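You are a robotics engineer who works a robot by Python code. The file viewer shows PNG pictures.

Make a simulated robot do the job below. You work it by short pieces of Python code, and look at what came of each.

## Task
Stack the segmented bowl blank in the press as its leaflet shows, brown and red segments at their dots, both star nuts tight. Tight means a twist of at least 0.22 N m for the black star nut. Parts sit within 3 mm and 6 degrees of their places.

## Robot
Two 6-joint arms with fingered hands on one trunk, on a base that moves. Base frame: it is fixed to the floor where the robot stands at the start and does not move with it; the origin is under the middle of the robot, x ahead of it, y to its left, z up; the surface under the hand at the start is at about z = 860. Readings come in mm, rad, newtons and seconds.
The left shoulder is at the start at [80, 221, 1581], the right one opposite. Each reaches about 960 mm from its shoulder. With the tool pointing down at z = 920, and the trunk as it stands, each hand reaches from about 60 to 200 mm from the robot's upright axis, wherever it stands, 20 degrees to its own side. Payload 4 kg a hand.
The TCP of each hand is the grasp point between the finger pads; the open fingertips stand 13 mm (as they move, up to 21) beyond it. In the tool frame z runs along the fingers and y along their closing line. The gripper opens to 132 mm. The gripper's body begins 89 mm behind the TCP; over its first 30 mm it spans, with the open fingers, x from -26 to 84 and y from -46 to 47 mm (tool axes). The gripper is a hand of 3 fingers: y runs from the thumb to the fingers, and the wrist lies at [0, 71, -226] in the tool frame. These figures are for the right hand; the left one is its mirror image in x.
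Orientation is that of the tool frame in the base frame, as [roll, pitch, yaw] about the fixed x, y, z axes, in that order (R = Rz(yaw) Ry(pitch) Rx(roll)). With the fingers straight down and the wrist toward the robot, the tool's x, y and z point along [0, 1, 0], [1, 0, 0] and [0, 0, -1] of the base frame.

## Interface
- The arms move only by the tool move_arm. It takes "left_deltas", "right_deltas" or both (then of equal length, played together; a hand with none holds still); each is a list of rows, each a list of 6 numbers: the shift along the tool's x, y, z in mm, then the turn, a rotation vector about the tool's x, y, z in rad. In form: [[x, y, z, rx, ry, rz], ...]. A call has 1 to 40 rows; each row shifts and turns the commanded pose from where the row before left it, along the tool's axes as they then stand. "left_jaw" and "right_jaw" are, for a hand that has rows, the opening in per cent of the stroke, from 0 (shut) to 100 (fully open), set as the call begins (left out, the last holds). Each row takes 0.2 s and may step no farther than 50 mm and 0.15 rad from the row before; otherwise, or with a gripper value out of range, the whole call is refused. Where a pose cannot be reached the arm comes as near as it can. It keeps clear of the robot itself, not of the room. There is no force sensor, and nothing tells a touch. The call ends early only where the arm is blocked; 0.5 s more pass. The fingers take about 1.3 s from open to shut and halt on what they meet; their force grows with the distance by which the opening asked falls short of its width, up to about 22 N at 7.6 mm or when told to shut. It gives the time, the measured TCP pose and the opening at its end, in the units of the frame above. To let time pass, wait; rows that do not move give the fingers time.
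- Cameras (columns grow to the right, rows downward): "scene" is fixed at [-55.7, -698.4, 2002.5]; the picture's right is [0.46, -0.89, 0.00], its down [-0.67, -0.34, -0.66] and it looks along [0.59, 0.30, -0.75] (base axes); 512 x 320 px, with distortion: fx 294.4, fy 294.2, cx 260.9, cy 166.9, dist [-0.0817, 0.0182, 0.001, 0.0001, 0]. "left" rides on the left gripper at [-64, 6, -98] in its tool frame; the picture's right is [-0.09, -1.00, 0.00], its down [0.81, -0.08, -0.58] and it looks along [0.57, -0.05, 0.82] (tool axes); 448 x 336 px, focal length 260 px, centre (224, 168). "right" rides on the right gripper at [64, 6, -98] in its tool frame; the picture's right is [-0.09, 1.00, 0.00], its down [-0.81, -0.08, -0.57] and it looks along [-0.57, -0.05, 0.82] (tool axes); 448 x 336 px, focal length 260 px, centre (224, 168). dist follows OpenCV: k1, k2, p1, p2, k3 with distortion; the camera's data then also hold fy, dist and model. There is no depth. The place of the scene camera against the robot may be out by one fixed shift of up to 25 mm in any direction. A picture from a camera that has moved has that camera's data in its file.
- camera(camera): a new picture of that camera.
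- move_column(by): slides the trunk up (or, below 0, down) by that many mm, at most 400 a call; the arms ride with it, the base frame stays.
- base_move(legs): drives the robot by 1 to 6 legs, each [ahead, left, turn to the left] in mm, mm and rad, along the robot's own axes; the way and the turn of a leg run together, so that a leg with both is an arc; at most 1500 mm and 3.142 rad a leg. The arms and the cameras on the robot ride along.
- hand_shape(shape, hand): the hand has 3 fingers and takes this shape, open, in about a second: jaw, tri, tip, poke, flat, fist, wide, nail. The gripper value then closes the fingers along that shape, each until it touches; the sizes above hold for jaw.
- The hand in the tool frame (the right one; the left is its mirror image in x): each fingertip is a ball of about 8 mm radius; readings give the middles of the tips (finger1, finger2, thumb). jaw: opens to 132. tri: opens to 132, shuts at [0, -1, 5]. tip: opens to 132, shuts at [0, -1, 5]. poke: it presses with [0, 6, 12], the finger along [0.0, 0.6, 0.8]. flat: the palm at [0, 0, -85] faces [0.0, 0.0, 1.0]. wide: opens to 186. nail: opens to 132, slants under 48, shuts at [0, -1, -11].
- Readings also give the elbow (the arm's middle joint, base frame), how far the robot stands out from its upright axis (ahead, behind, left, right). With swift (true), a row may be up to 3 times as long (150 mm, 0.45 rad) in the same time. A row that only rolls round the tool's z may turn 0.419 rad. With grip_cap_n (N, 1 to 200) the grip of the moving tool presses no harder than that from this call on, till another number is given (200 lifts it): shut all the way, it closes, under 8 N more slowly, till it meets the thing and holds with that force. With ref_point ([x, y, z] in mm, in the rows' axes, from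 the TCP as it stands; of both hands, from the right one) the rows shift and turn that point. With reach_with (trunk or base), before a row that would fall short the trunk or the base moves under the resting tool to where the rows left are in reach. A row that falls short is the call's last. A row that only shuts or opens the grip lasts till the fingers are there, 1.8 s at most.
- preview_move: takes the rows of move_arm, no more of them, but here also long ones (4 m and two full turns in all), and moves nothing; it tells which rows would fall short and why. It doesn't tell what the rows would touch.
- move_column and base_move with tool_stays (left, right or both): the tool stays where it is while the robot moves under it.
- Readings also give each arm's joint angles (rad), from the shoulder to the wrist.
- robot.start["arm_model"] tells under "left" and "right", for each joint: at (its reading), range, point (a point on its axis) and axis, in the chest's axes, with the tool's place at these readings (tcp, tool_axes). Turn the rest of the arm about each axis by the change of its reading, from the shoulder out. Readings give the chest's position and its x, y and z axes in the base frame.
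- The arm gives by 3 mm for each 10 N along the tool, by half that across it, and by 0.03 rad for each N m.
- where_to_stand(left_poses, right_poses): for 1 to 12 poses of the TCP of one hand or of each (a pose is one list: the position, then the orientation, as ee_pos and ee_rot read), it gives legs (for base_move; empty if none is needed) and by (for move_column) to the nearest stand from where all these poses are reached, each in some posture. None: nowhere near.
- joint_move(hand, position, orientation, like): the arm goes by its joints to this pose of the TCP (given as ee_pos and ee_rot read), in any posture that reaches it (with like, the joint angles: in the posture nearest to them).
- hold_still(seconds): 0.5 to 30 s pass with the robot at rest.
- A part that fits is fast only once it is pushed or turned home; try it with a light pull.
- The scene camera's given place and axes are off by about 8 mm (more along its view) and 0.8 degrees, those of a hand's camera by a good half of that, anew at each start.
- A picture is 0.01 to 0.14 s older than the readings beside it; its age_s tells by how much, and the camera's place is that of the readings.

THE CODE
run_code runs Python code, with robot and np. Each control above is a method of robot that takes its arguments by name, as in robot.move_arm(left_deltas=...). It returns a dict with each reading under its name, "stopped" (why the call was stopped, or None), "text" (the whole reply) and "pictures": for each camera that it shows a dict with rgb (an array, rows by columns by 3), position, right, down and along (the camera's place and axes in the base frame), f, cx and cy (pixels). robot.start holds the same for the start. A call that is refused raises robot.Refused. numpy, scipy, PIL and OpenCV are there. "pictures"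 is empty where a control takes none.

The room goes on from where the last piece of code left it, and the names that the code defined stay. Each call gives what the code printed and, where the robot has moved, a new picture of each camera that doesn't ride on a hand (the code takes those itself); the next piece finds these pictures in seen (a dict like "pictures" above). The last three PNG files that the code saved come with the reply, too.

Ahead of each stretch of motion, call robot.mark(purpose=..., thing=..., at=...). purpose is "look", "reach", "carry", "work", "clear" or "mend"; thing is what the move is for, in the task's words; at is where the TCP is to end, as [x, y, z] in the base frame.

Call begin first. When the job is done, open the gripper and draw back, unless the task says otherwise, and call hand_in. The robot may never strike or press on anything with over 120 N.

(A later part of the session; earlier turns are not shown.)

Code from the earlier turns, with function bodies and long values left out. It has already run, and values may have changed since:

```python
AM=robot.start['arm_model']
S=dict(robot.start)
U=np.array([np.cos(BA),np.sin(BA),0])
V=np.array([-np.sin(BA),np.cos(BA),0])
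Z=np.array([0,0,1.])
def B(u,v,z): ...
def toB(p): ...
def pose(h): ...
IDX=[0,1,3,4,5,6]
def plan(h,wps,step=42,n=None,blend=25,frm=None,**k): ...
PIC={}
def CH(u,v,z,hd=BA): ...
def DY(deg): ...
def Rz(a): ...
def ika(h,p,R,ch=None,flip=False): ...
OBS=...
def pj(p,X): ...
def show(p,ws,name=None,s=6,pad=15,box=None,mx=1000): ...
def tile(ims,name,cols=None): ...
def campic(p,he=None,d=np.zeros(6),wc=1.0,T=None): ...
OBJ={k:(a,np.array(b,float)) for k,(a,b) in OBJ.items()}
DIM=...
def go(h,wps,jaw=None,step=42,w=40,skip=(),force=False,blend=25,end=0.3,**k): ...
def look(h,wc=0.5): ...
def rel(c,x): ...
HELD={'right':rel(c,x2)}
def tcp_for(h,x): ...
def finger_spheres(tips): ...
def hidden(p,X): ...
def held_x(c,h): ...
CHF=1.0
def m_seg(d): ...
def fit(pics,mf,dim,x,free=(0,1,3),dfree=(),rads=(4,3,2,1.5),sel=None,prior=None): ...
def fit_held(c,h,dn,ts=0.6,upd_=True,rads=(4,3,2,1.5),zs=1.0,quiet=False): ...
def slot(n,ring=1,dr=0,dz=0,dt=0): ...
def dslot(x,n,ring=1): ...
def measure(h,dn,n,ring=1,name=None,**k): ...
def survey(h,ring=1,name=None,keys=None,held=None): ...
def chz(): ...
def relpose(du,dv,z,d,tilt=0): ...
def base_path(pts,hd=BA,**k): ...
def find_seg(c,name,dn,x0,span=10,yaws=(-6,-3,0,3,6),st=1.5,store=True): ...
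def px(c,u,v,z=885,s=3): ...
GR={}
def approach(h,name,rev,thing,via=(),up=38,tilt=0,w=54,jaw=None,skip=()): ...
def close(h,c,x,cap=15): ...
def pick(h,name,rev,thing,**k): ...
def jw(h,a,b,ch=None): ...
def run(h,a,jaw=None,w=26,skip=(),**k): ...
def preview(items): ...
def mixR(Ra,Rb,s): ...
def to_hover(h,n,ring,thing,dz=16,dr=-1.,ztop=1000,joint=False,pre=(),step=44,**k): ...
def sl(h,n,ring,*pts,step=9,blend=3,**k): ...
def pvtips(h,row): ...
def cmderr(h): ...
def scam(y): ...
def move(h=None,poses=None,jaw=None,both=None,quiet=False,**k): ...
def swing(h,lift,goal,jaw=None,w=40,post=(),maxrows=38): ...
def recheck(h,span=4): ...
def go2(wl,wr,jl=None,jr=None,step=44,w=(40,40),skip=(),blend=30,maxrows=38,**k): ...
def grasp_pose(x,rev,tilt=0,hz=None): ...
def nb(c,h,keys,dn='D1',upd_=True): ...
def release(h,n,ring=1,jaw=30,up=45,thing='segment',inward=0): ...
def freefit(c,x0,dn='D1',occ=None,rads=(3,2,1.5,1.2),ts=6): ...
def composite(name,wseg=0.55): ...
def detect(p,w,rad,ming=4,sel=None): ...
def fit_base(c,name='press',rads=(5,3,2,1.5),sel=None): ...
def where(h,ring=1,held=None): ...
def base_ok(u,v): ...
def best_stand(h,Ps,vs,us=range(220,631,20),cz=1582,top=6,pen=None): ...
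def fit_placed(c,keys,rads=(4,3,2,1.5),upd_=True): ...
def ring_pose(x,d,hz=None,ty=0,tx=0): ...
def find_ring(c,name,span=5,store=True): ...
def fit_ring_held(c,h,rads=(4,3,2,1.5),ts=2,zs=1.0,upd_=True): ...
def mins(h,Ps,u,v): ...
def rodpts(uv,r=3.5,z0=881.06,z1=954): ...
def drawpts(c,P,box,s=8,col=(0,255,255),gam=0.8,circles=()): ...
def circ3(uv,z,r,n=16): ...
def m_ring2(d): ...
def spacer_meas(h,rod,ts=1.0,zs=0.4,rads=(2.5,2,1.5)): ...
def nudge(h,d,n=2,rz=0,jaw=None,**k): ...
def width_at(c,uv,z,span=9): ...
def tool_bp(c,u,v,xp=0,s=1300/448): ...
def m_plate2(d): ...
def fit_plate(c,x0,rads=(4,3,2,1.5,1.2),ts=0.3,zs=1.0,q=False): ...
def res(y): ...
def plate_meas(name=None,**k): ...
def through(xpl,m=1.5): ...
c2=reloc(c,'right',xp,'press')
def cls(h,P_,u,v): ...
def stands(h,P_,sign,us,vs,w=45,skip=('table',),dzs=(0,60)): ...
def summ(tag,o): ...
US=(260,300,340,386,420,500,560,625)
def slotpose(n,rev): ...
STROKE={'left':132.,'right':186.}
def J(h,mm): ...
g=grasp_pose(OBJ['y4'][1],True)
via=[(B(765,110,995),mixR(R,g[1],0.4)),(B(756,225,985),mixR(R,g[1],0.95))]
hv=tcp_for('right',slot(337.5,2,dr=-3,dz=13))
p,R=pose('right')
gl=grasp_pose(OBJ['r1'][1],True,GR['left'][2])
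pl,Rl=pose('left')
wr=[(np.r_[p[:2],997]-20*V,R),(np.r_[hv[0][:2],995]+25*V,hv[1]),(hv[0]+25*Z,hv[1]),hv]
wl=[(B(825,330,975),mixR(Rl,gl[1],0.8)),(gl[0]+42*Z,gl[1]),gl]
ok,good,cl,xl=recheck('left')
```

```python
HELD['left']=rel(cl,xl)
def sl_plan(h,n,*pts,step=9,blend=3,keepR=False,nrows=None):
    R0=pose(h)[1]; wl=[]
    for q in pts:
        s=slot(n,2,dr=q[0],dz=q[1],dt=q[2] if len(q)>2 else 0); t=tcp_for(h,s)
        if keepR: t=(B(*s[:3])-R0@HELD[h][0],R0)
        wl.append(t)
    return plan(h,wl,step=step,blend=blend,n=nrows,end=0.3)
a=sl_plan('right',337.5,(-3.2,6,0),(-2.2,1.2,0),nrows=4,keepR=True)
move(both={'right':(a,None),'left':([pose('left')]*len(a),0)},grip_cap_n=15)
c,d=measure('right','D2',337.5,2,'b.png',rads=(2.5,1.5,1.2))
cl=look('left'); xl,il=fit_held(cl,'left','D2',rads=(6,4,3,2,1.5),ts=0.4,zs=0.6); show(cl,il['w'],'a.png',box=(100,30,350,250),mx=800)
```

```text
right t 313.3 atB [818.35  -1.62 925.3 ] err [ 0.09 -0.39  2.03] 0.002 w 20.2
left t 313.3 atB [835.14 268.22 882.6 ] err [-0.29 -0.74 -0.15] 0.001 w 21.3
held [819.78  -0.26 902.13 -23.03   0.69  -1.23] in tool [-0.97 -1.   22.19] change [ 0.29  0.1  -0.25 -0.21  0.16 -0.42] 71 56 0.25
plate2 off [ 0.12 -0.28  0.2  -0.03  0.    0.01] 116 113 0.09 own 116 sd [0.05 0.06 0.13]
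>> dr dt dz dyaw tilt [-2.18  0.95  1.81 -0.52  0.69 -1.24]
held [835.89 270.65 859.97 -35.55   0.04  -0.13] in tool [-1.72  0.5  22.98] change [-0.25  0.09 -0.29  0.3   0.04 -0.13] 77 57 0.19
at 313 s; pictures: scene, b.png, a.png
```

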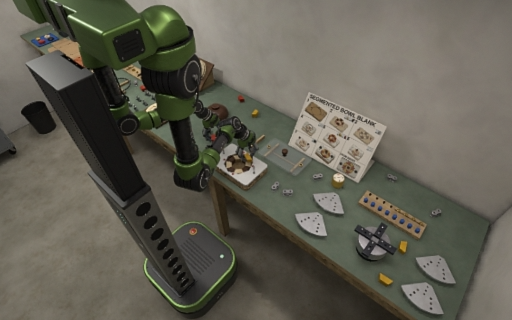

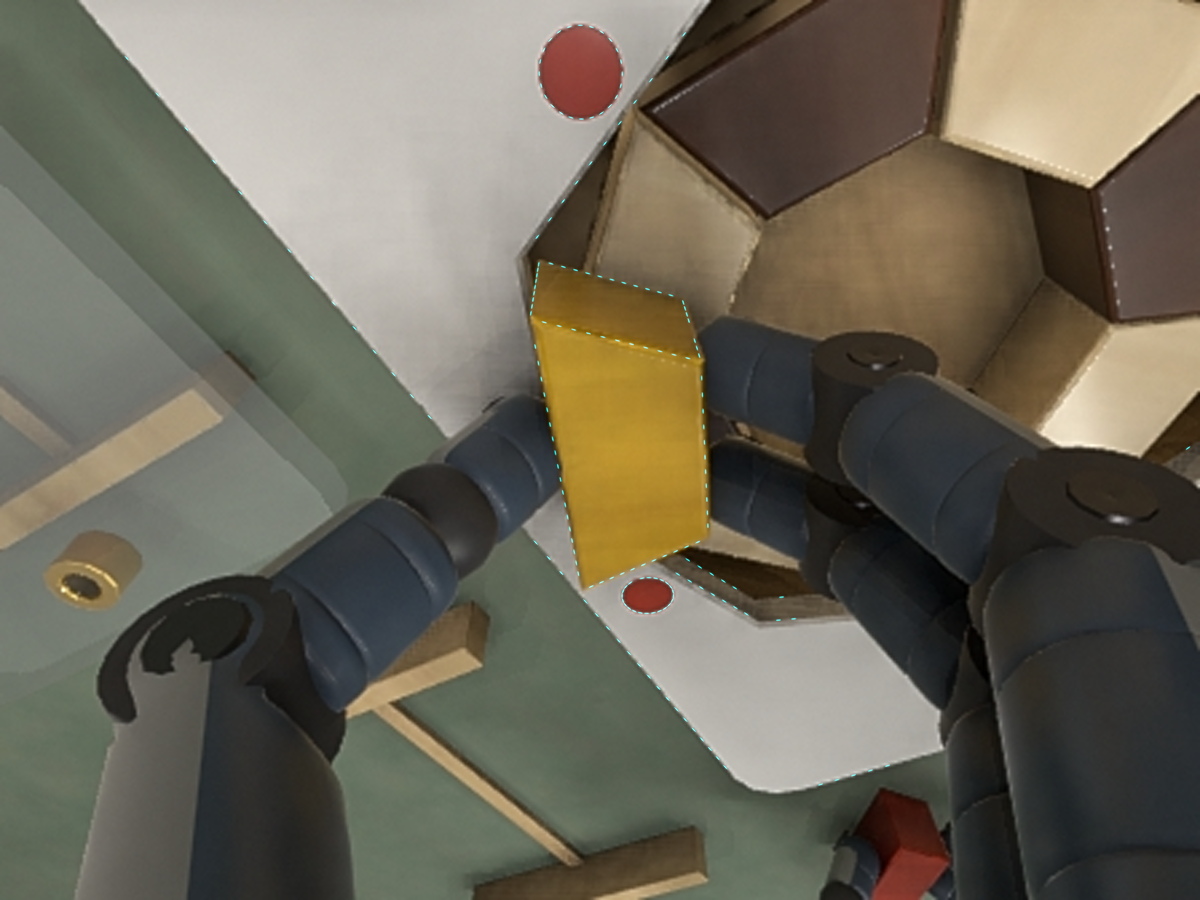

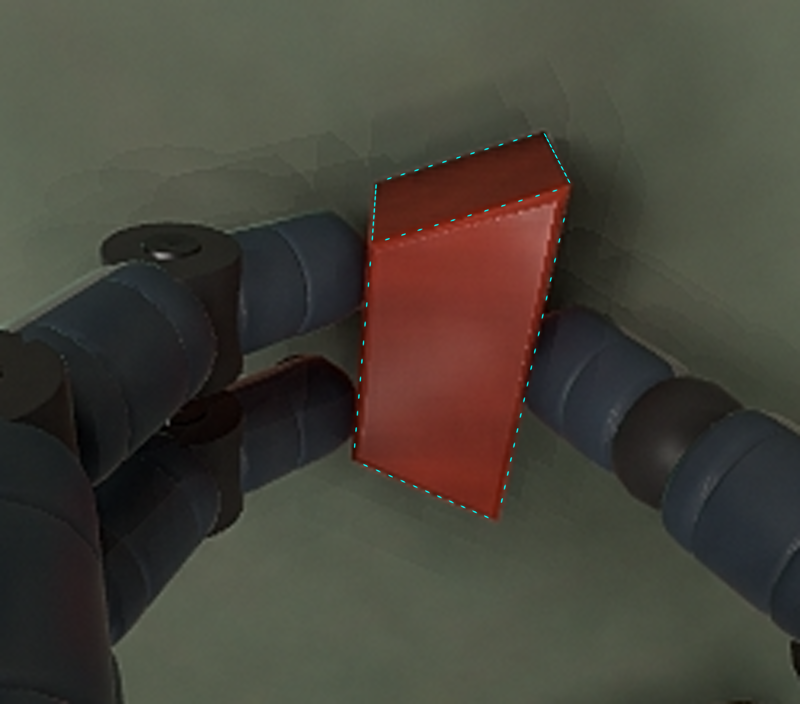

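```python
a=sl_plan('right',337.5,(-0.5,0.9,0),(-0.3,-0.5,0),nrows=3,keepR=True); move('right',a)
c,d=measure('right','D2',337.5,2,'b.png',rads=(2.5,1.5,1.2))
```

```text
right t 314.0 atB [819.51  -0.85 923.8 ] err [-0.2   1.19  1.98] 0.002 w 20.2
held [821.02  -0.19 901.09 -23.14   0.81  -1.27] in tool [-1.03 -0.98 22.3 ] change [ 0.01  0.06 -0.1  -0.11  0.06 -0.08] 67 53 0.24
plate2 off [-0.03  0.36  0.02 -0.03  0.03  0.02] 113 111 0.12 own 113 sd [0.05 0.06 0.13]
>> dr dt dz dyaw tilt [-0.68  0.95  0.96 -0.63  0.79 -1.29]
at 314 s; pictures: scene, b.png
```

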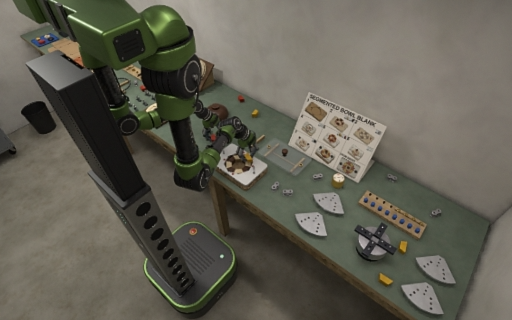

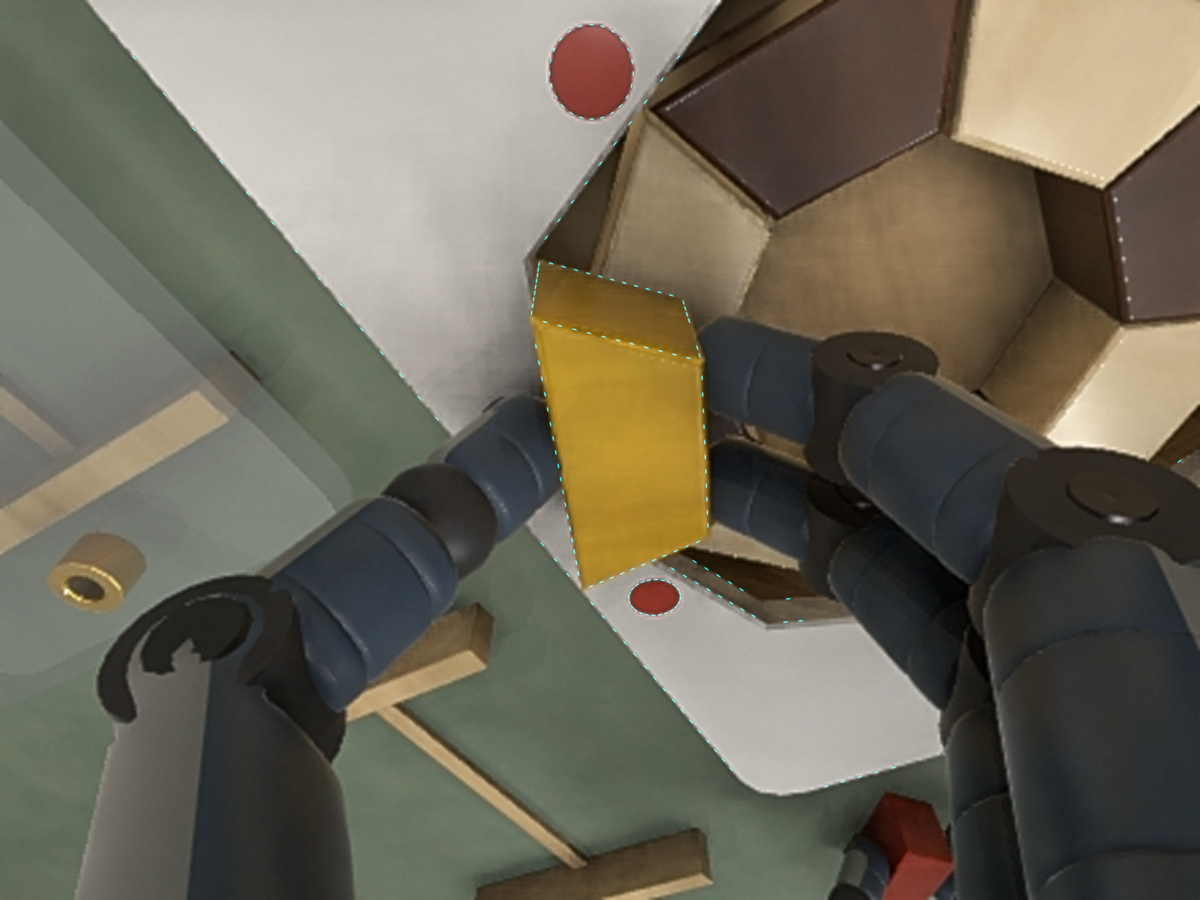

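```python
a=sl_plan('right',337.5,(-0.2,0.6,-0.4),nrows=2,keepR=True); move('right',a)
c,d=measure('right','D2',337.5,2,None,rads=(2.5,1.5,1.2))
if abs(d[1])<0.7 and d[0]>-1.0 and d[2]<1.3:
    release('right',337.5,2,jaw=J('right',40),up=50,thing='yellow segment'); c=survey('right',2,'a.png')
```

```text
right t 314.8 atB [820.1   -3.99 923.  ] err [ 0.46 -1.47 -0.03] 0.001 w 20.2
held [821.94  -2.96 900.28 -22.98   0.98  -1.11] in tool [-1.15 -0.84 22.22] change [-0.09  0.17  0.07  0.11  0.15  0.19] 65 50 0.28
plate2 off [ 1.18 -0.64  0.17 -0.1   0.02  0.01] 116 112 0.1 own 116 sd [0.05 0.06 0.13]
>> dr dt dz dyaw tilt [-0.27 -0.72 -0.01 -0.38  0.96 -1.12]
at 315 s; pictures: scene
```

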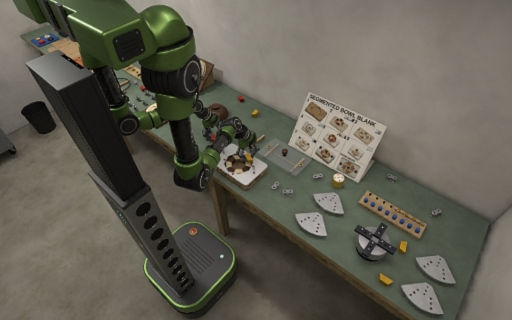

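```python
release('right',337.5,2,jaw=J('right',40),up=50,thing='yellow segment'); c=survey('right',2,'a.png')
```

```text
right t 317.6 atB [822.02  -2.03 971.6 ] err [ 2.49  0.93 -0.75] 0.004 w 40.0
plate2 off [ 0.64  0.31  0.62 -0.13  0.02  0.02] 207 167 0.13 own 160 sd [0.05 0.07 0.1 ]
  placed (2, 337.5) [-0.63 -1.56 -0.14 -0.26  0.01 -0.01] 74 56 0.23 sd [0.12 0.19 0.29]
at 318 s; pictures: scene, a.png
```

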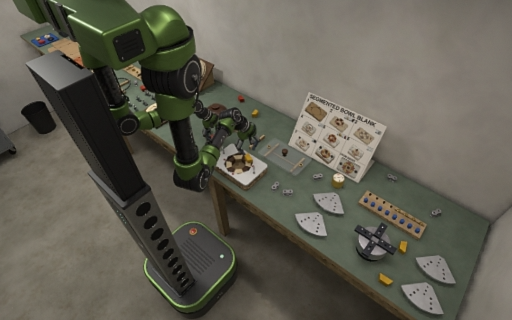

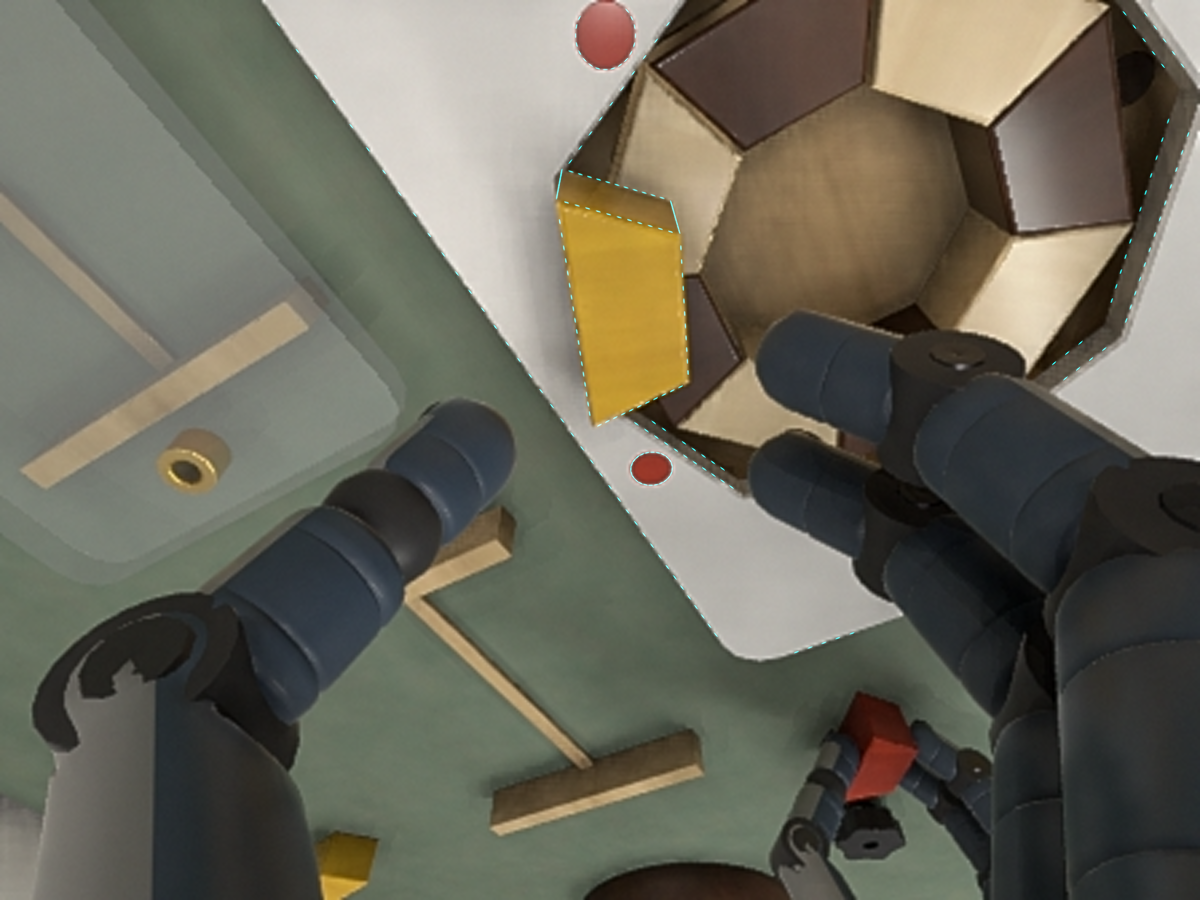

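```python
names=[k for k in PIC][-12:]
for n in names: print(n,toB(campic(PIC[n])['T'][0]))
print(CHF)
```

```text
r82 [778.05  18.74 914.52]
r83 [778.05  18.74 914.52]
r84 [775.77  18.95 977.33]
r85 [754.63 253.33 882.96]
r86 [754.76 253.62 882.99]
r87 [815.67  -0.73 933.8 ]
l49 [835.62 269.67 883.09]
r88 [818.55   0.11 923.35]
l50 [835.42 269.65 883.29]
r89 [819.85  -0.68 922.96]
r90 [821.24  -3.42 922.  ]
r91 [823.04  -0.56 971.79]
1.0
at 318 s; pictures: none, as the robot has not moved
```

```python
ims=[]
for n,x0 in [('r85',[754.75,253.41,859.74,-17.14]),('r86',[755.3,253.7,859.9,-15.5]),('l49',[836.29,270.58,860.06,-35.85]),('l50',[835.89,270.65,859.97,-35.55]),('r87',[816,-0.4,911.5,-22.8]),('r89',[821,-0.2,900.5,-23.1])]:
    cc=campic(PIC[n],wc=0.5); cc['occ']=[]
    xx,dd,ii=fit([cc],m_seg,DIM['D2'],np.r_[x0,0,0],range(6),(0,1,2),rads=(4,3,2,1.5),prior=lambda x:np.r_[x[4:6]/0.5,(x[2]-x0[2])/0.3])
    print(n,xx,dd,ii['n'],ii['inl'],ii['med'],ii['sd'][6:]); ims.append(show(cc,ii['w'],s=6,pad=8,mx=800))
tile(ims,'a.png',6)
```

```text
r85 [754.65 253.42 859.74 -17.03  -0.13   0.25] [53.81 23.6  26.09] 80 70 0.19 [0.66 0.16 0.62]
r86 [755.48 254.15 859.9  -15.69   0.03  -0.29] [54.51 23.78 25.89] 72 62 0.19 [0.74 0.2  0.68]
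l49 [835.18 268.72 860.06 -35.07  -0.01  -0.06] [58.12 23.91 20.59] 68 62 0.12 [0.64 0.18 0.7 ]
l50 [835.71 270.57 859.97 -35.58   0.2   -0.21] [54.23 23.88 25.54] 79 60 0.23 [0.6  0.23 0.68]
r87 [816.59   1.14 911.5  -23.18  -0.    -0.32] [56.7  24.25 23.77] 65 42 0.27 [1.05 0.25 0.98]
r89 [821.1    1.09 900.5  -23.18   0.03  -0.21] [55.8  24.19 24.58] 63 49 0.19 [0.84 0.21 0.74]
at 318 s; pictures: none, as the robot has not moved
```

```python
DIM['D2']=np.array([54.3,23.75,25.7])
o=fit_placed(c,[(2,337.5)])
xl,il=fit_held(cl,'left','D2',rads=(3,2,1.5),ts=0.3,zs=0.4)
tile([show(*o[0],s=10,pad=14,mx=900),show(cl,il['w'],s=6,pad=10,mx=900)],'a.png')
```

```text
placed (2, 337.5) [-0.48 -1.36 -0.32 -0.15  0.02 -0.06] 74 56 0.23 sd [0.12 0.19 0.3 ]
held [835.75 270.44 859.77 -35.49   0.12  -0.19] in tool [-1.47  0.48 23.17] change [-0.13 -0.21 -0.2   0.06  0.08 -0.06] 79 55 0.23
at 318 s; pictures: a.png
```

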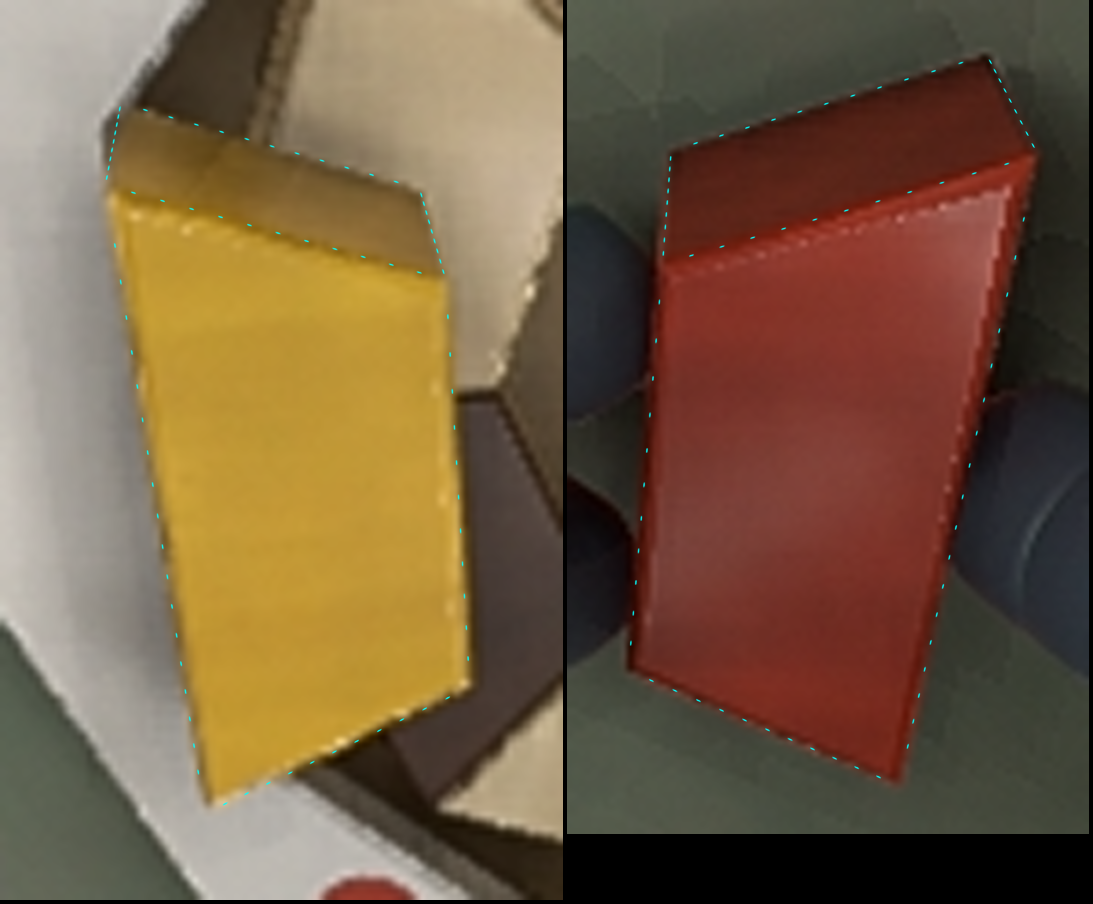

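```python
hv=tcp_for('left',slot(292.5,2,dr=-4.5,dt=-4.2,dz=31)); p,R=pose('left'); pr,Rr=pose('right')
robot.mark(purpose='carry',thing='red segment',at=tcp_for('left',slot(292.5,2))[0].tolist())
goalR=relpose(440,-410,1030,120)
wl=[(np.r_[p[:2],985]-15*V,R),(np.r_[hv[0][:2],992]+30*V,hv[1]),(hv[0]+12*Z,hv[1]),hv]
wr=[(pr+35*Z-30*V,Rr),goalR]
go2(wl,wr,step=36,w=(24,40),blend=24)
c,d=measure('left','D2',292.5,2,'b.png',rads=(3,2,1.5)); o=nb(c,'left',[(2,337.5)],'D2')
```

```text
left rows 14 dq 0.11 margin 0.30 clear 20 ('table', 0, 0) q [-0.82, 0.15, 1.43, 0.29, -0.93, 2.69]
right rows 14 dq 0.07 margin 0.54 clear 45 ('rodR', 0, 4) q [0.38, -0.07, 1.9, -0.43, -1.27, -2.46]
hands apart 119 step 36
left t 321.8 atB [784.67 -29.88 952.8 ] err [-0.17 -0.05 -1.51] 0.007 w 20.8
right t 321.8 atB [ 824.13 -281.81 1031.  ] err [-1.99 -1.35  1.  ] 0.004 w 40.0
held [785.91 -28.01 929.98 -66.82   0.33   0.03] in tool [-1.54  0.21 22.75] change [ 0.18 -0.23  0.42  0.26  0.36 -0.04] 74 49 0.26
plate2 off [ 0.57 -0.52 -0.56 -0.05 -0.   -0.05] 153 136 0.12 own 121 sd [0.06 0.07 0.08]
>> dr dt dz dyaw tilt [-5.89 -4.23 30.39  0.72  0.29  0.05]
  placed (2, 337.5) [-0.55 -0.88 -0.18 -0.09  0.   -0.02] 33 28 0.12 sd [0.17 0.18 0.33]
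at 322 s; pictures: scene, b.png
```

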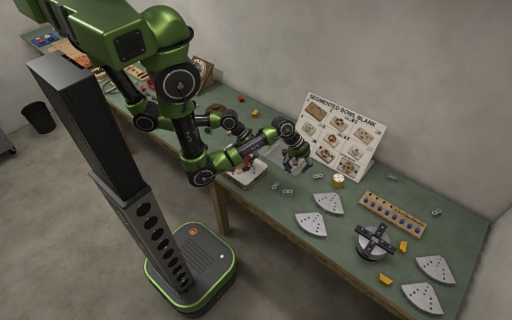

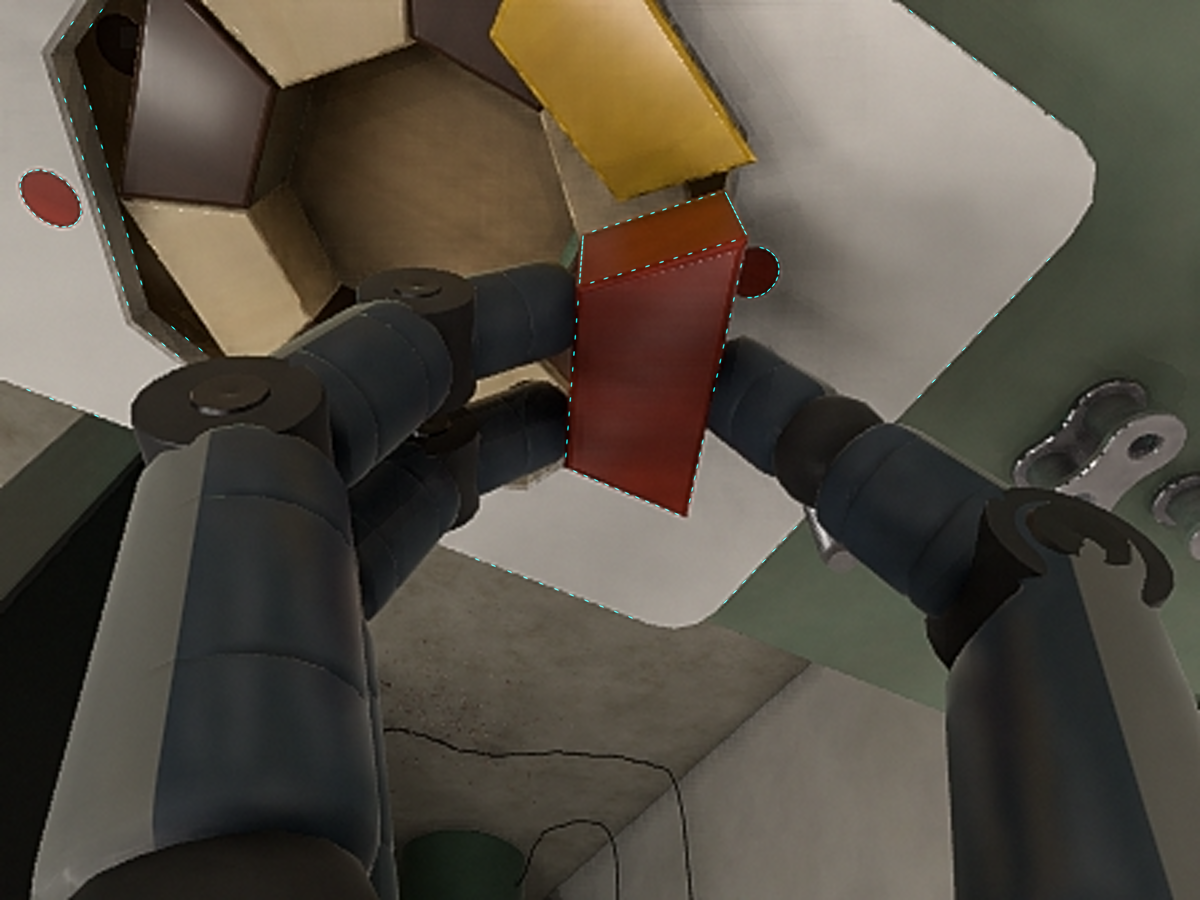

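```python
a=sl_plan('left',292.5,(-5.8,10,-4.2),(-5.8,1.8,-4.2),step=9,keepR=True); move('left',a)
c,d=measure('left','D2',292.5,2,'b.png',rads=(2,1.3,1)); o=nb(c,'left',[(2,337.5)],'D2')
```

```text
left t 323.4 atB [784.67 -28.03 924.6 ] err [ 0.46  0.4  -0.09] 0.001 w 20.8
held [786.73 -26.31 903.52 -66.6    0.42   0.16] in tool [-2.1   0.39 22.06] change [0.45 0.39 0.69 0.23 0.09 0.12] 51 43 0.21
plate2 off [ 1.21  0.15  0.16 -0.06  0.05 -0.05] 127 118 0.12 own 104 sd [0.08 0.08 0.08]
>> dr dt dz dyaw tilt [-6.77 -3.69  3.26  0.95  0.36  0.14]
  placed (2, 337.5) [-0.5  -0.05 -0.4   0.43  0.01 -0.02] 32 28 0.1 sd [0.17 0.19 0.3 ]
at 323 s; pictures: scene, b.png
```

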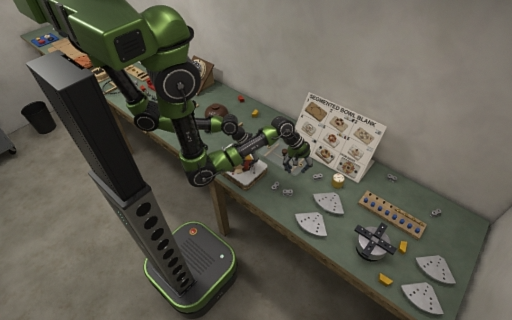

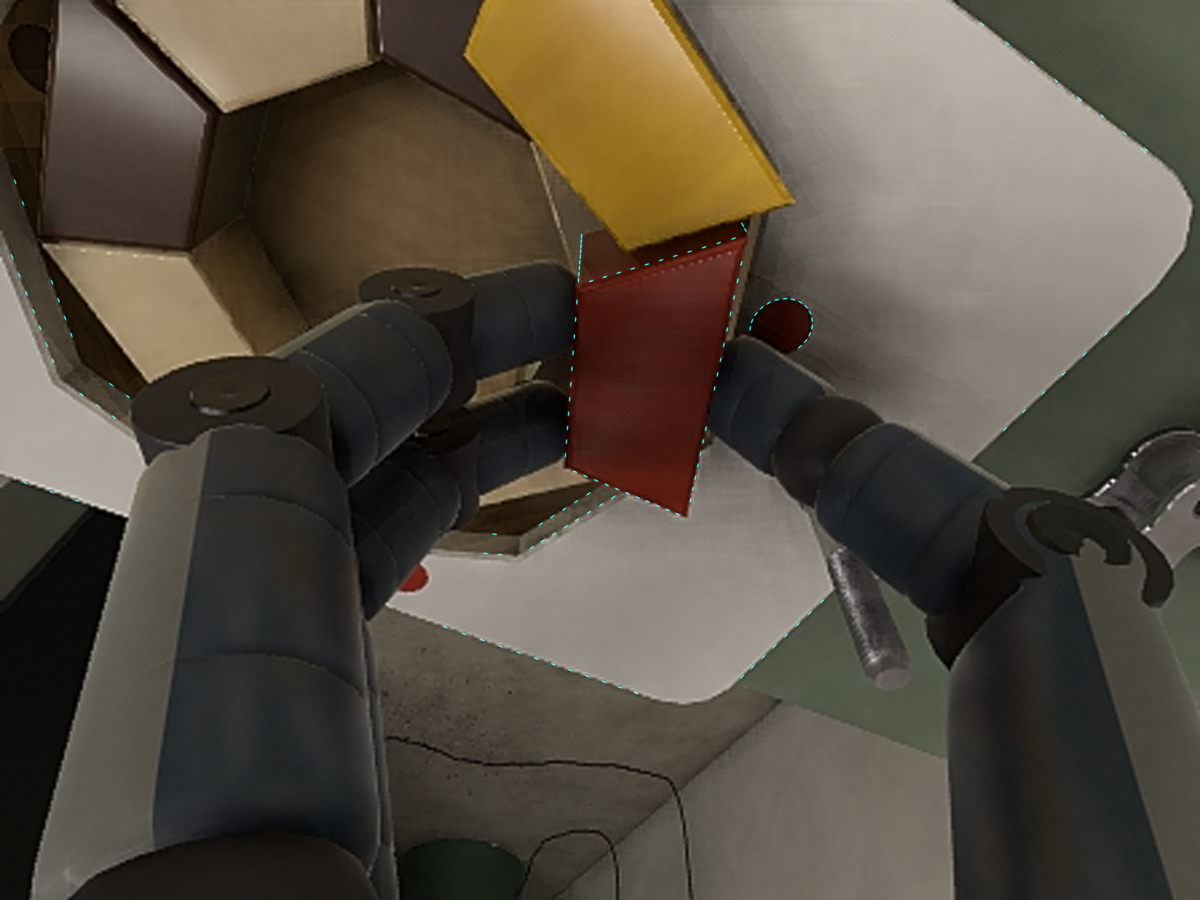

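```python
HELD['left']=(np.array([-1.6,0.3,22.7]),HELD['left'][1])
def meas2(h,n,name='b.png',keys=()):
    c,d=measure(h,'D2',n,2,name,rads=(2,1.3,1),ts=0.12,zs=0.08)
    if keys: nb(c,h,[(2,k) for k in keys],'D2')
    return c,d
def slmove(h,n,*pts,nrows=None,step=9,yaw=False,jaw=None):
    p,R0=pose(h)
    if yaw: e=dslot(held_x({'T':(p,R0)},h),n,2)[3]; R0=Rz(np.radians(-e))@R0
    wl=[(B(*slot(n,2,dr=q[0],dz=q[1],dt=q[2] if len(q)>2 else 0)[:3])-R0@HELD[h][0],R0) for q in pts]
    return move(h,plan(h,wl,step=step,blend=2,n=nrows,end=0.3),jaw)
slmove('left',292.5,(-0.9,1.3,-0.6),nrows=3,yaw=True); c,d=meas2('left',292.5,keys=[337.5])
```

```text
left t 324.4 atB [790.01 -33.2  924.2 ] err [ 0.63 -1.54  0.06] 0.005 w 20.8
held [791.35 -31.83 901.34 -67.63   0.48  -0.1 ] in tool [-1.55  0.26 22.7 ] change [-0.03 -0.06 -0.    0.03  0.01  0.  ] 47 33 0.33
plate2 off [ 0.6  -0.68  0.12 -0.04  0.01 -0.03] 111 99 0.12 own 88 sd [0.09 0.09 0.09]
>> dr dt dz dyaw tilt [-0.45 -0.65  1.07 -0.1   0.45 -0.1 ]
  placed (2, 337.5) [-0.27  0.02 -0.07  0.47  0.01 -0.01] 34 28 0.16 sd [0.21 0.17 0.4 ]
at 324 s; pictures: scene, b.png
```

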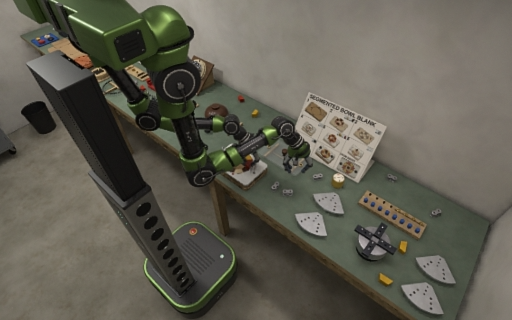

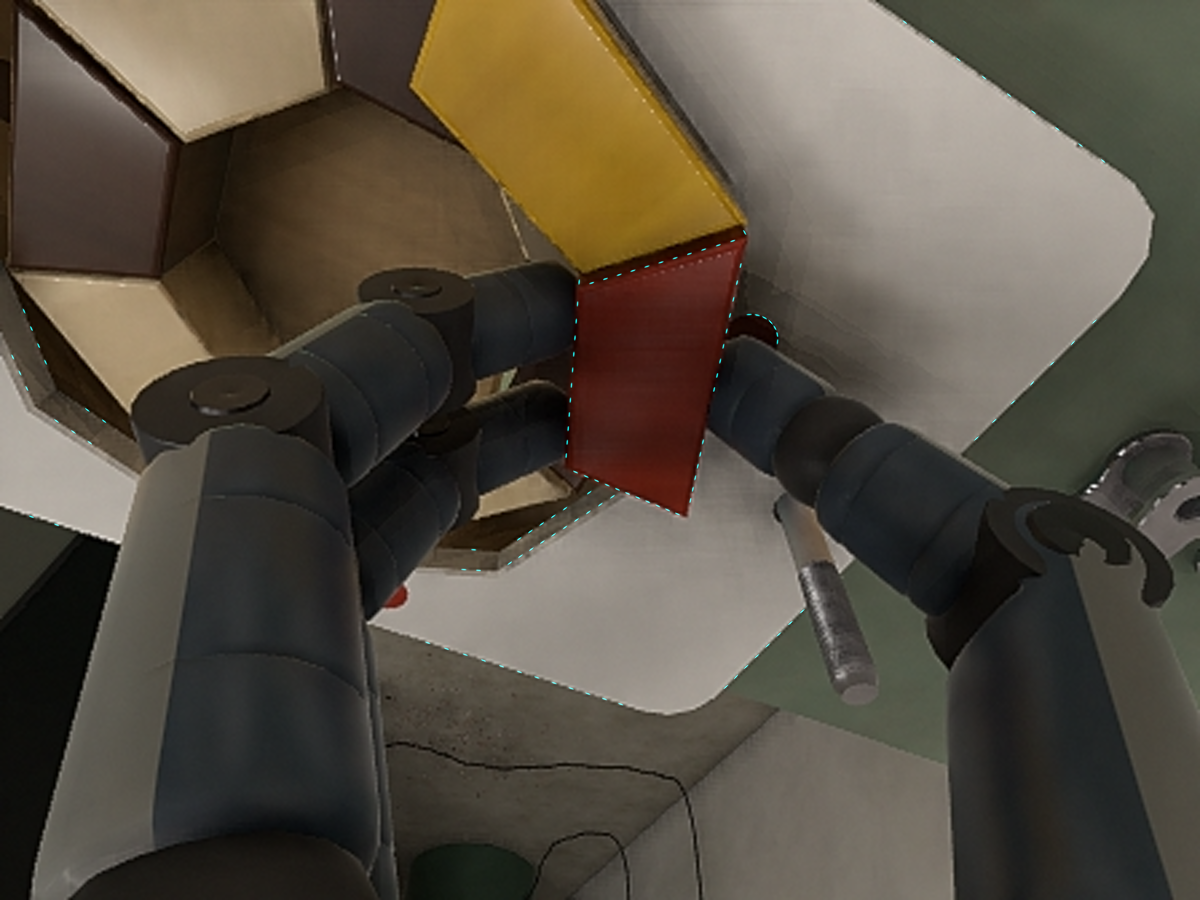

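```python
slmove('left',292.5,(-0.1,-0.3,-0.1),nrows=2); c,d=meas2('left',292.5,None)
if abs(d[1])<1.0 and d[0]>-1.0 and d[2]<0.9:
    release('left',292.5,2,jaw=J('left',38),up=55,thing='red segment'); c=survey('left',2,'a.png')
```

```text
left t 325.1 atB [789.92 -33.73 922.5 ] err [-0.18 -1.66 -0.04] 0.001 w 20.8
held [791.97 -32.34 900.06 -67.25   0.47  -0.14] in tool [-1.59  0.44 22.7 ] change [-0.03  0.19  0.01  0.39  0.01 -0.  ] 45 32 0.24
plate2 off [ 0.6  -1.04 -0.17 -0.02  0.03 -0.  ] 111 92 0.15 own 84 sd [0.08 0.1  0.1 ]
>> dr dt dz dyaw tilt [-0.07 -0.15  0.11  0.26  0.46 -0.17]
left t 328.0 atB [790.58 -33.89 978.3 ] err [ 0.49 -1.62  0.35] 0.001 w 37.9
plate2 off [ 0.   -0.52  0.16 -0.04  0.03 -0.01] 216 187 0.13 own 151 sd [0.06 0.06 0.09]
  placed (2, 337.5) [-0.11 -0.06 -0.07  0.76  0.    0.  ] 33 25 0.16 sd [0.19 0.2  0.52]
  placed (2, 292.5) [-0.35  0.55 -0.01 -0.39 -0.02  0.02] 50 38 0.22 sd [0.27 0.21 0.38]
at 328 s; pictures: scene, a.png
```

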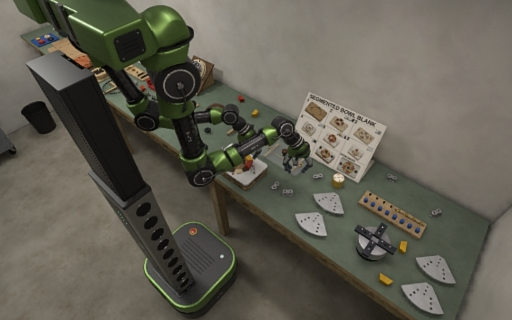

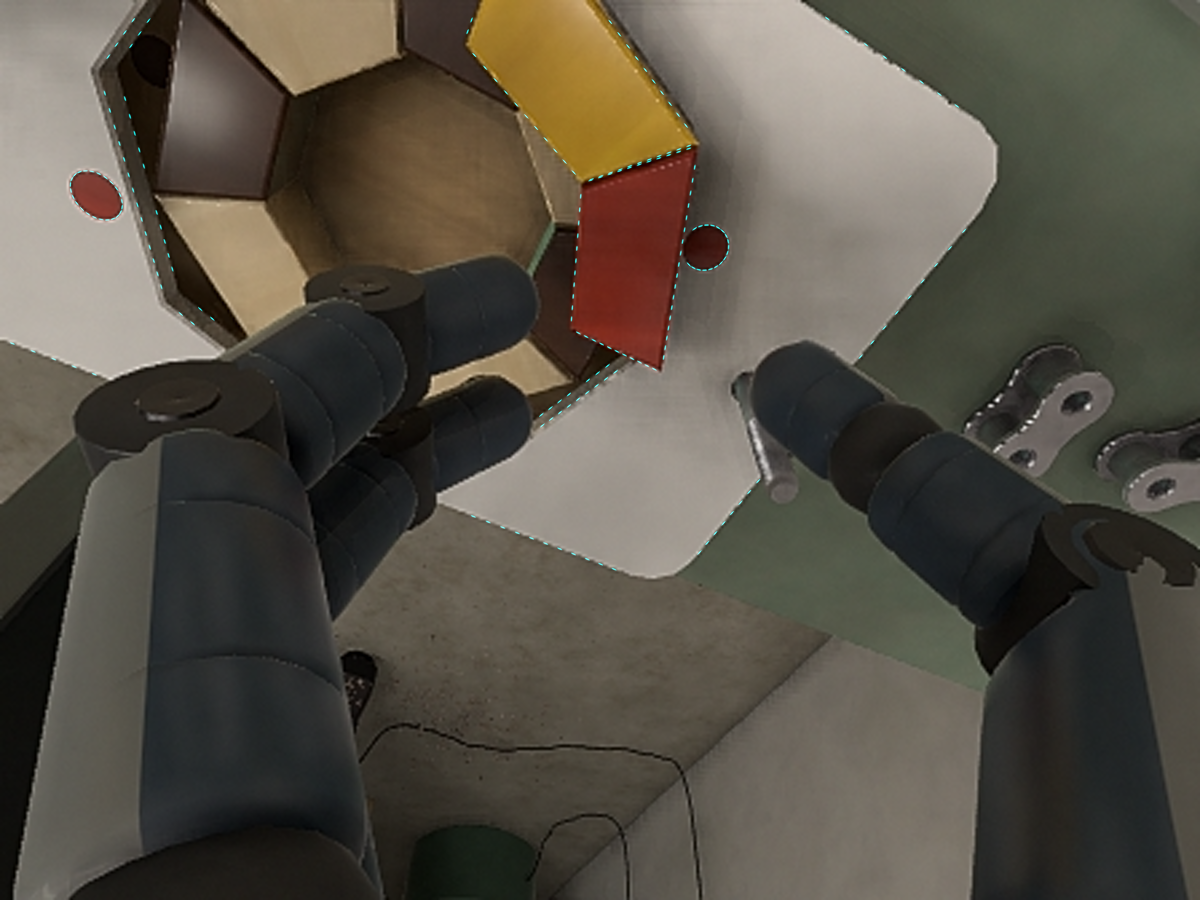

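```python
ST=(440,930); x4=OBJ['r4'][1]; g=grasp_pose(x4,True)
robot.mark(purpose='reach',thing='red segment',at=g[0].tolist())
p,R=pose('left'); goal=relpose(x4[0]-ST[0],x4[1]-ST[1],1005,x4[3]+180)
go('left',[(p+22*Z+40*V+10*U,R),goal],jaw=J('left',38),step=42,w=40)
base_path([ST])
cl=look('left'); x,i=find_seg(cl,'r4','D2',x4,8); x3,i3=find_seg(cl,'r3','D2',OBJ['r3'][1],8)
tile([show(cl,[i['w'],i3['w']],box=(0,0,448,336),mx=1300)],'a.png')
```

```text
left rows 10 dq 0.15 margin 0.34 clear 45 ('rodR', 21, 0) q [-0.05, 0.16, 1.55, 0.7, -1.64, 1.7]
left t 330.9 atB [ 906.6   258.24 1004.5 ] err [ 1.96 -0.29 -0.5 ] 0.004 w 37.9
t 335.8 base [445.32 925.11] -0.232 L [ 969.16 1042.37 1003.5 ] R [ 874.96  505.36 1031.1 ]
r4 [ 958.78 1058.83  859.16  -90.01] 71 57 0.23 sd [0.22 0.11 0.67 0.39]
r3 [ 872.52 1010.01  859.31  -11.48] 77 73 0.15 sd [0.47 0.23 0.66 0.58]
at 336 s; pictures: scene, a.png
```

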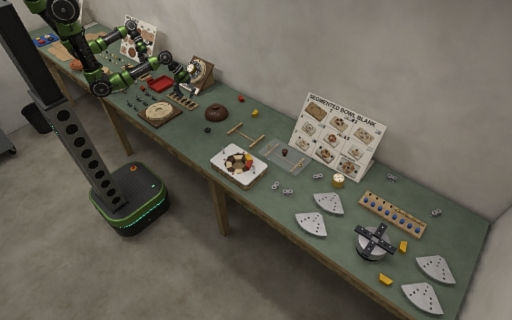

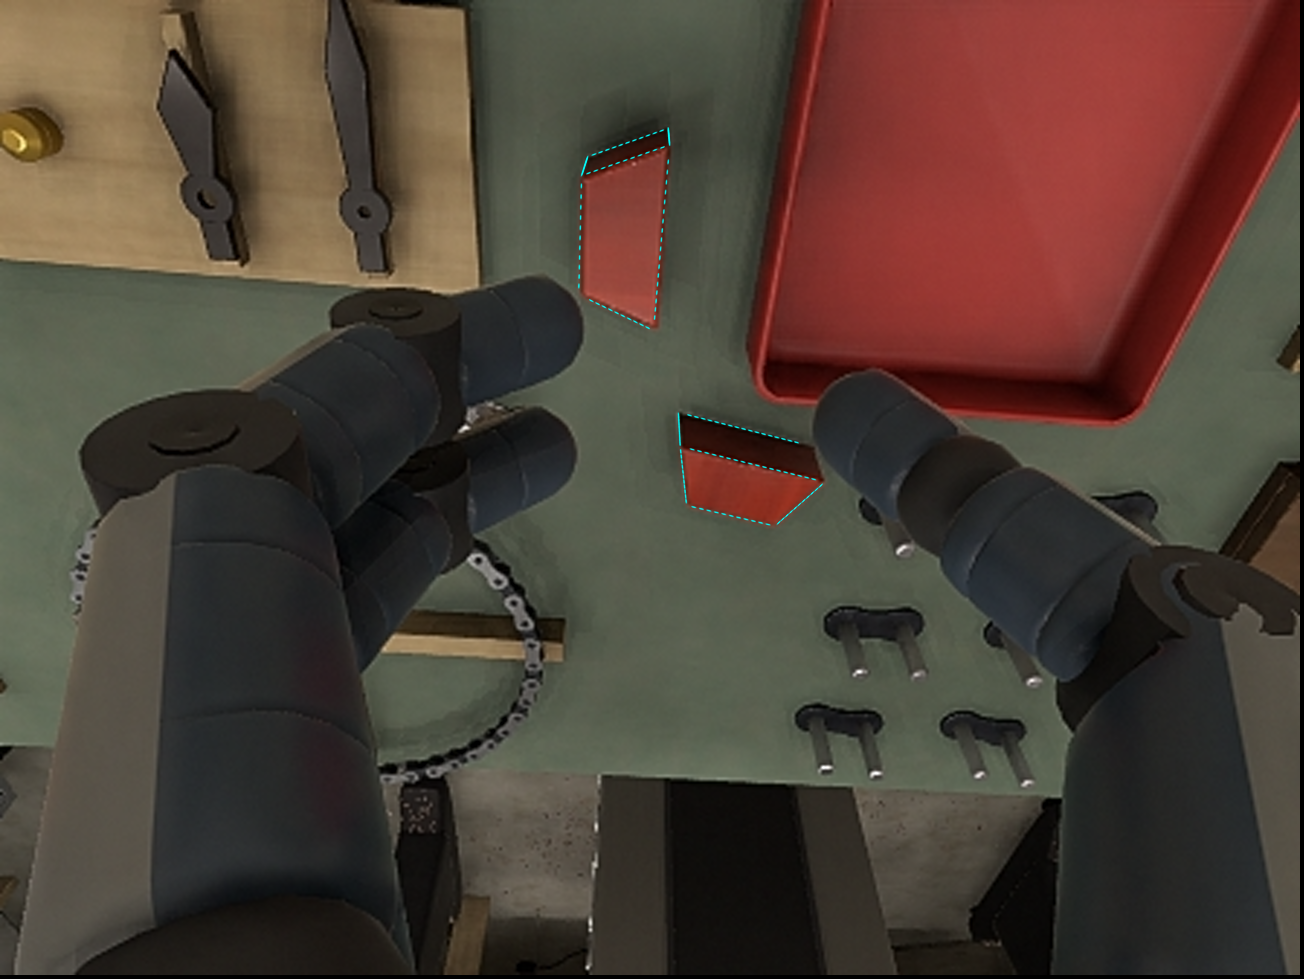

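```python
s=1300/448
for z in (880,886,892):
    print(z,[px(cl,u,v,z,s)[:2].round(1).tolist() for u,v in [(803,0),(775,180),(748,350),(790,402),(1110,425)]])
print([px(cl,u,v,866,s)[:2].round(1).tolist() for u,v in [(468,10),(474,150),(481,280)]])
print([px(cl,u,v,880,s)[:2].round(1).tolist() for u,v in [(905,548),(858,672),(918,672)]])
for nm,tl,w in [('r4',(0,0,0,0),38),('r4',(0,0,0,2.5),38),('r3',(0,0,-2.2,0),44)]:
    g=grasp_pose(OBJ[nm][1],True,tl); h='left' if nm=='r4' else 'right'
    f=finger_spheres([[12,w/2+8,5],[-12,w/2+8,5],[0,-w/2-9,4]]); X=g[0]+f[:,:3]@g[1].T; Xb=np.array([toB(a) for a in X])
    u0,u1,v0,v1,zt=905,1062,878,1014,892
    d=np.sqrt(np.maximum(0,np.maximum(u0-Xb[:,0],Xb[:,0]-u1))**2+np.maximum(0,np.maximum(v0-Xb[:,1],Xb[:,1]-v1))**2+np.maximum(0,Xb[:,2]-zt)**2)-f[:,3]
    print(nm,tl,w,'tray clearance',d.min(),Xb[d.argmin()])
```

```text
880 [[1021.5, 1016.5], [978.3, 1016.1], [925.7, 1015.7], [907.8, 998.5], [907.7, 886.6]]
886 [[1021.7, 1017.5], [979.7, 1017.1], [928.4, 1016.7], [911.0, 1000.0], [910.9, 891.1]]
892 [[1021.9, 1018.6], [981.0, 1018.1], [931.1, 1017.8], [914.2, 1001.5], [914.1, 895.6]]
[[1011.8, 1103.6], [976.6, 1103.9], [936.9, 1103.9]]
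[[847.7, 942.1], [775.9, 943.4], [778.0, 916.9]]
r4 (0, 0, 0, 0) 38 tray clearance -0.9559859576118299 [ 958.77 1022.49  896.35]
r4 (0, 0, 0, 2.5) 38 tray clearance 1.3238430200904894 [ 958.77 1024.99  896.35]
r3 (0, 0, -2.2, 0) 44 tray clearance -10.166666666666666 [ 908.08 1005.03  890.52]
at 336 s; pictures: none, as the robot has not moved
```

```python
cand=[]
for n,p in PIC.items():
    if 'hand' not in p: continue
    try: cc=campic(p)
    except Exception: continue
    X=B(915,1010,885); q=pj(cc,X[None])[0]; dd=(X-cc['position'])@cc['along']
    if dd>0 and 10<q[0]<438 and 10<q[1]<326 and dd<520 and not hidden(cc,X[None])[0]: cand.append((n,round(dd),q.round().tolist(),toB(cc['position']).round().tolist()))
print(*cand,sep='\n')
def tray_pts(z,u0=911,v1=1017,u1=1060,v0=890):
    return np.vstack([[B(u,v1,z) for u in np.linspace(u0+10,u1,12)],[B(u0,v,z) for v in np.linspace(v0,v1-10,12)]])
ims=[]
for n,_,q,_ in cand[:6]:
    cc=campic(PIC[n]); box=(int(max(0,q[0]-60)),int(max(0,q[1]-60)),int(min(448,q[0]+60)),int(min(336,q[1]+60))); ims.append(drawpts(cc,tray_pts(886),box,5,gam=0.7))
tile(ims,'a.png',3)
```

```text
('l11', 219, [88.0, 67.0], [972.0, 1124.0, 1114.0])
('l56', 247, [264.0, 133.0], [1028.0, 1056.0, 1106.0])
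at 336 s; pictures: a.png
```

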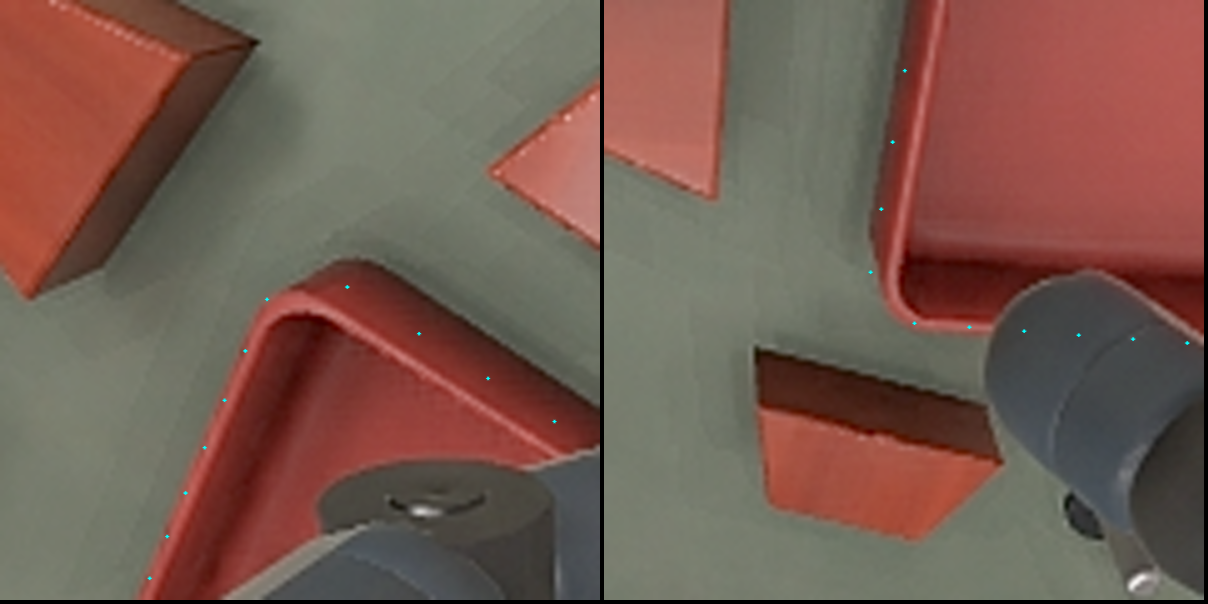

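```python
c11=campic(PIC['l11'])
for z in (880,886,892,898):
    a=[px(c11,28+u/5,7+v/5,z,1)[:2].round(1).tolist() for u,v in [(400,345),(540,440),(230,385),(165,565)]]
    b=[px(cl,204+(u-604)/5,73+v/5,z,1)[:2].round(1).tolist() for u,v in [(935,10),(900,230),(940,331),(980,333)]]
    print(z,a,b)
print('foot',[px(c11,28+u/5,7+v/5,861,1)[:2].round(1).tolist() for u,v in [(400,275),(590,405)]],[px(cl,204+(u-604)/5,73+v/5,861,1)[:2].round(1).tolist() for u,v in [(905,10),(872,220)]])
```

```text
880 [[930.7, 1010.3], [958.0, 1009.5], [909.2, 985.4], [910.9, 943.1]] [[968.2, 1011.6], [927.7, 1010.9], [907.0, 999.4], [907.2, 991.5]]
886 [[931.8, 1013.2], [958.3, 1012.4], [910.9, 989.0], [912.5, 947.7]] [[969.8, 1012.8], [930.4, 1012.0], [910.2, 1000.9], [910.4, 993.2]]
892 [[932.8, 1016.1], [958.7, 1015.3], [912.5, 992.5], [914.0, 952.4]] [[971.4, 1013.9], [933.0, 1013.2], [913.4, 1002.4], [913.6, 994.9]]
898 [[933.9, 1019.1], [959.1, 1018.3], [914.1, 996.1], [915.6, 957.0]] [[973.0, 1015.1], [935.7, 1014.4], [916.7, 1003.9], [916.8, 996.5]]
foot [[922.4, 1013.2], [961.6, 1012.4]] [[962.7, 1013.5], [920.9, 1013.2]]
at 336 s; pictures: none, as the robot has not moved
```

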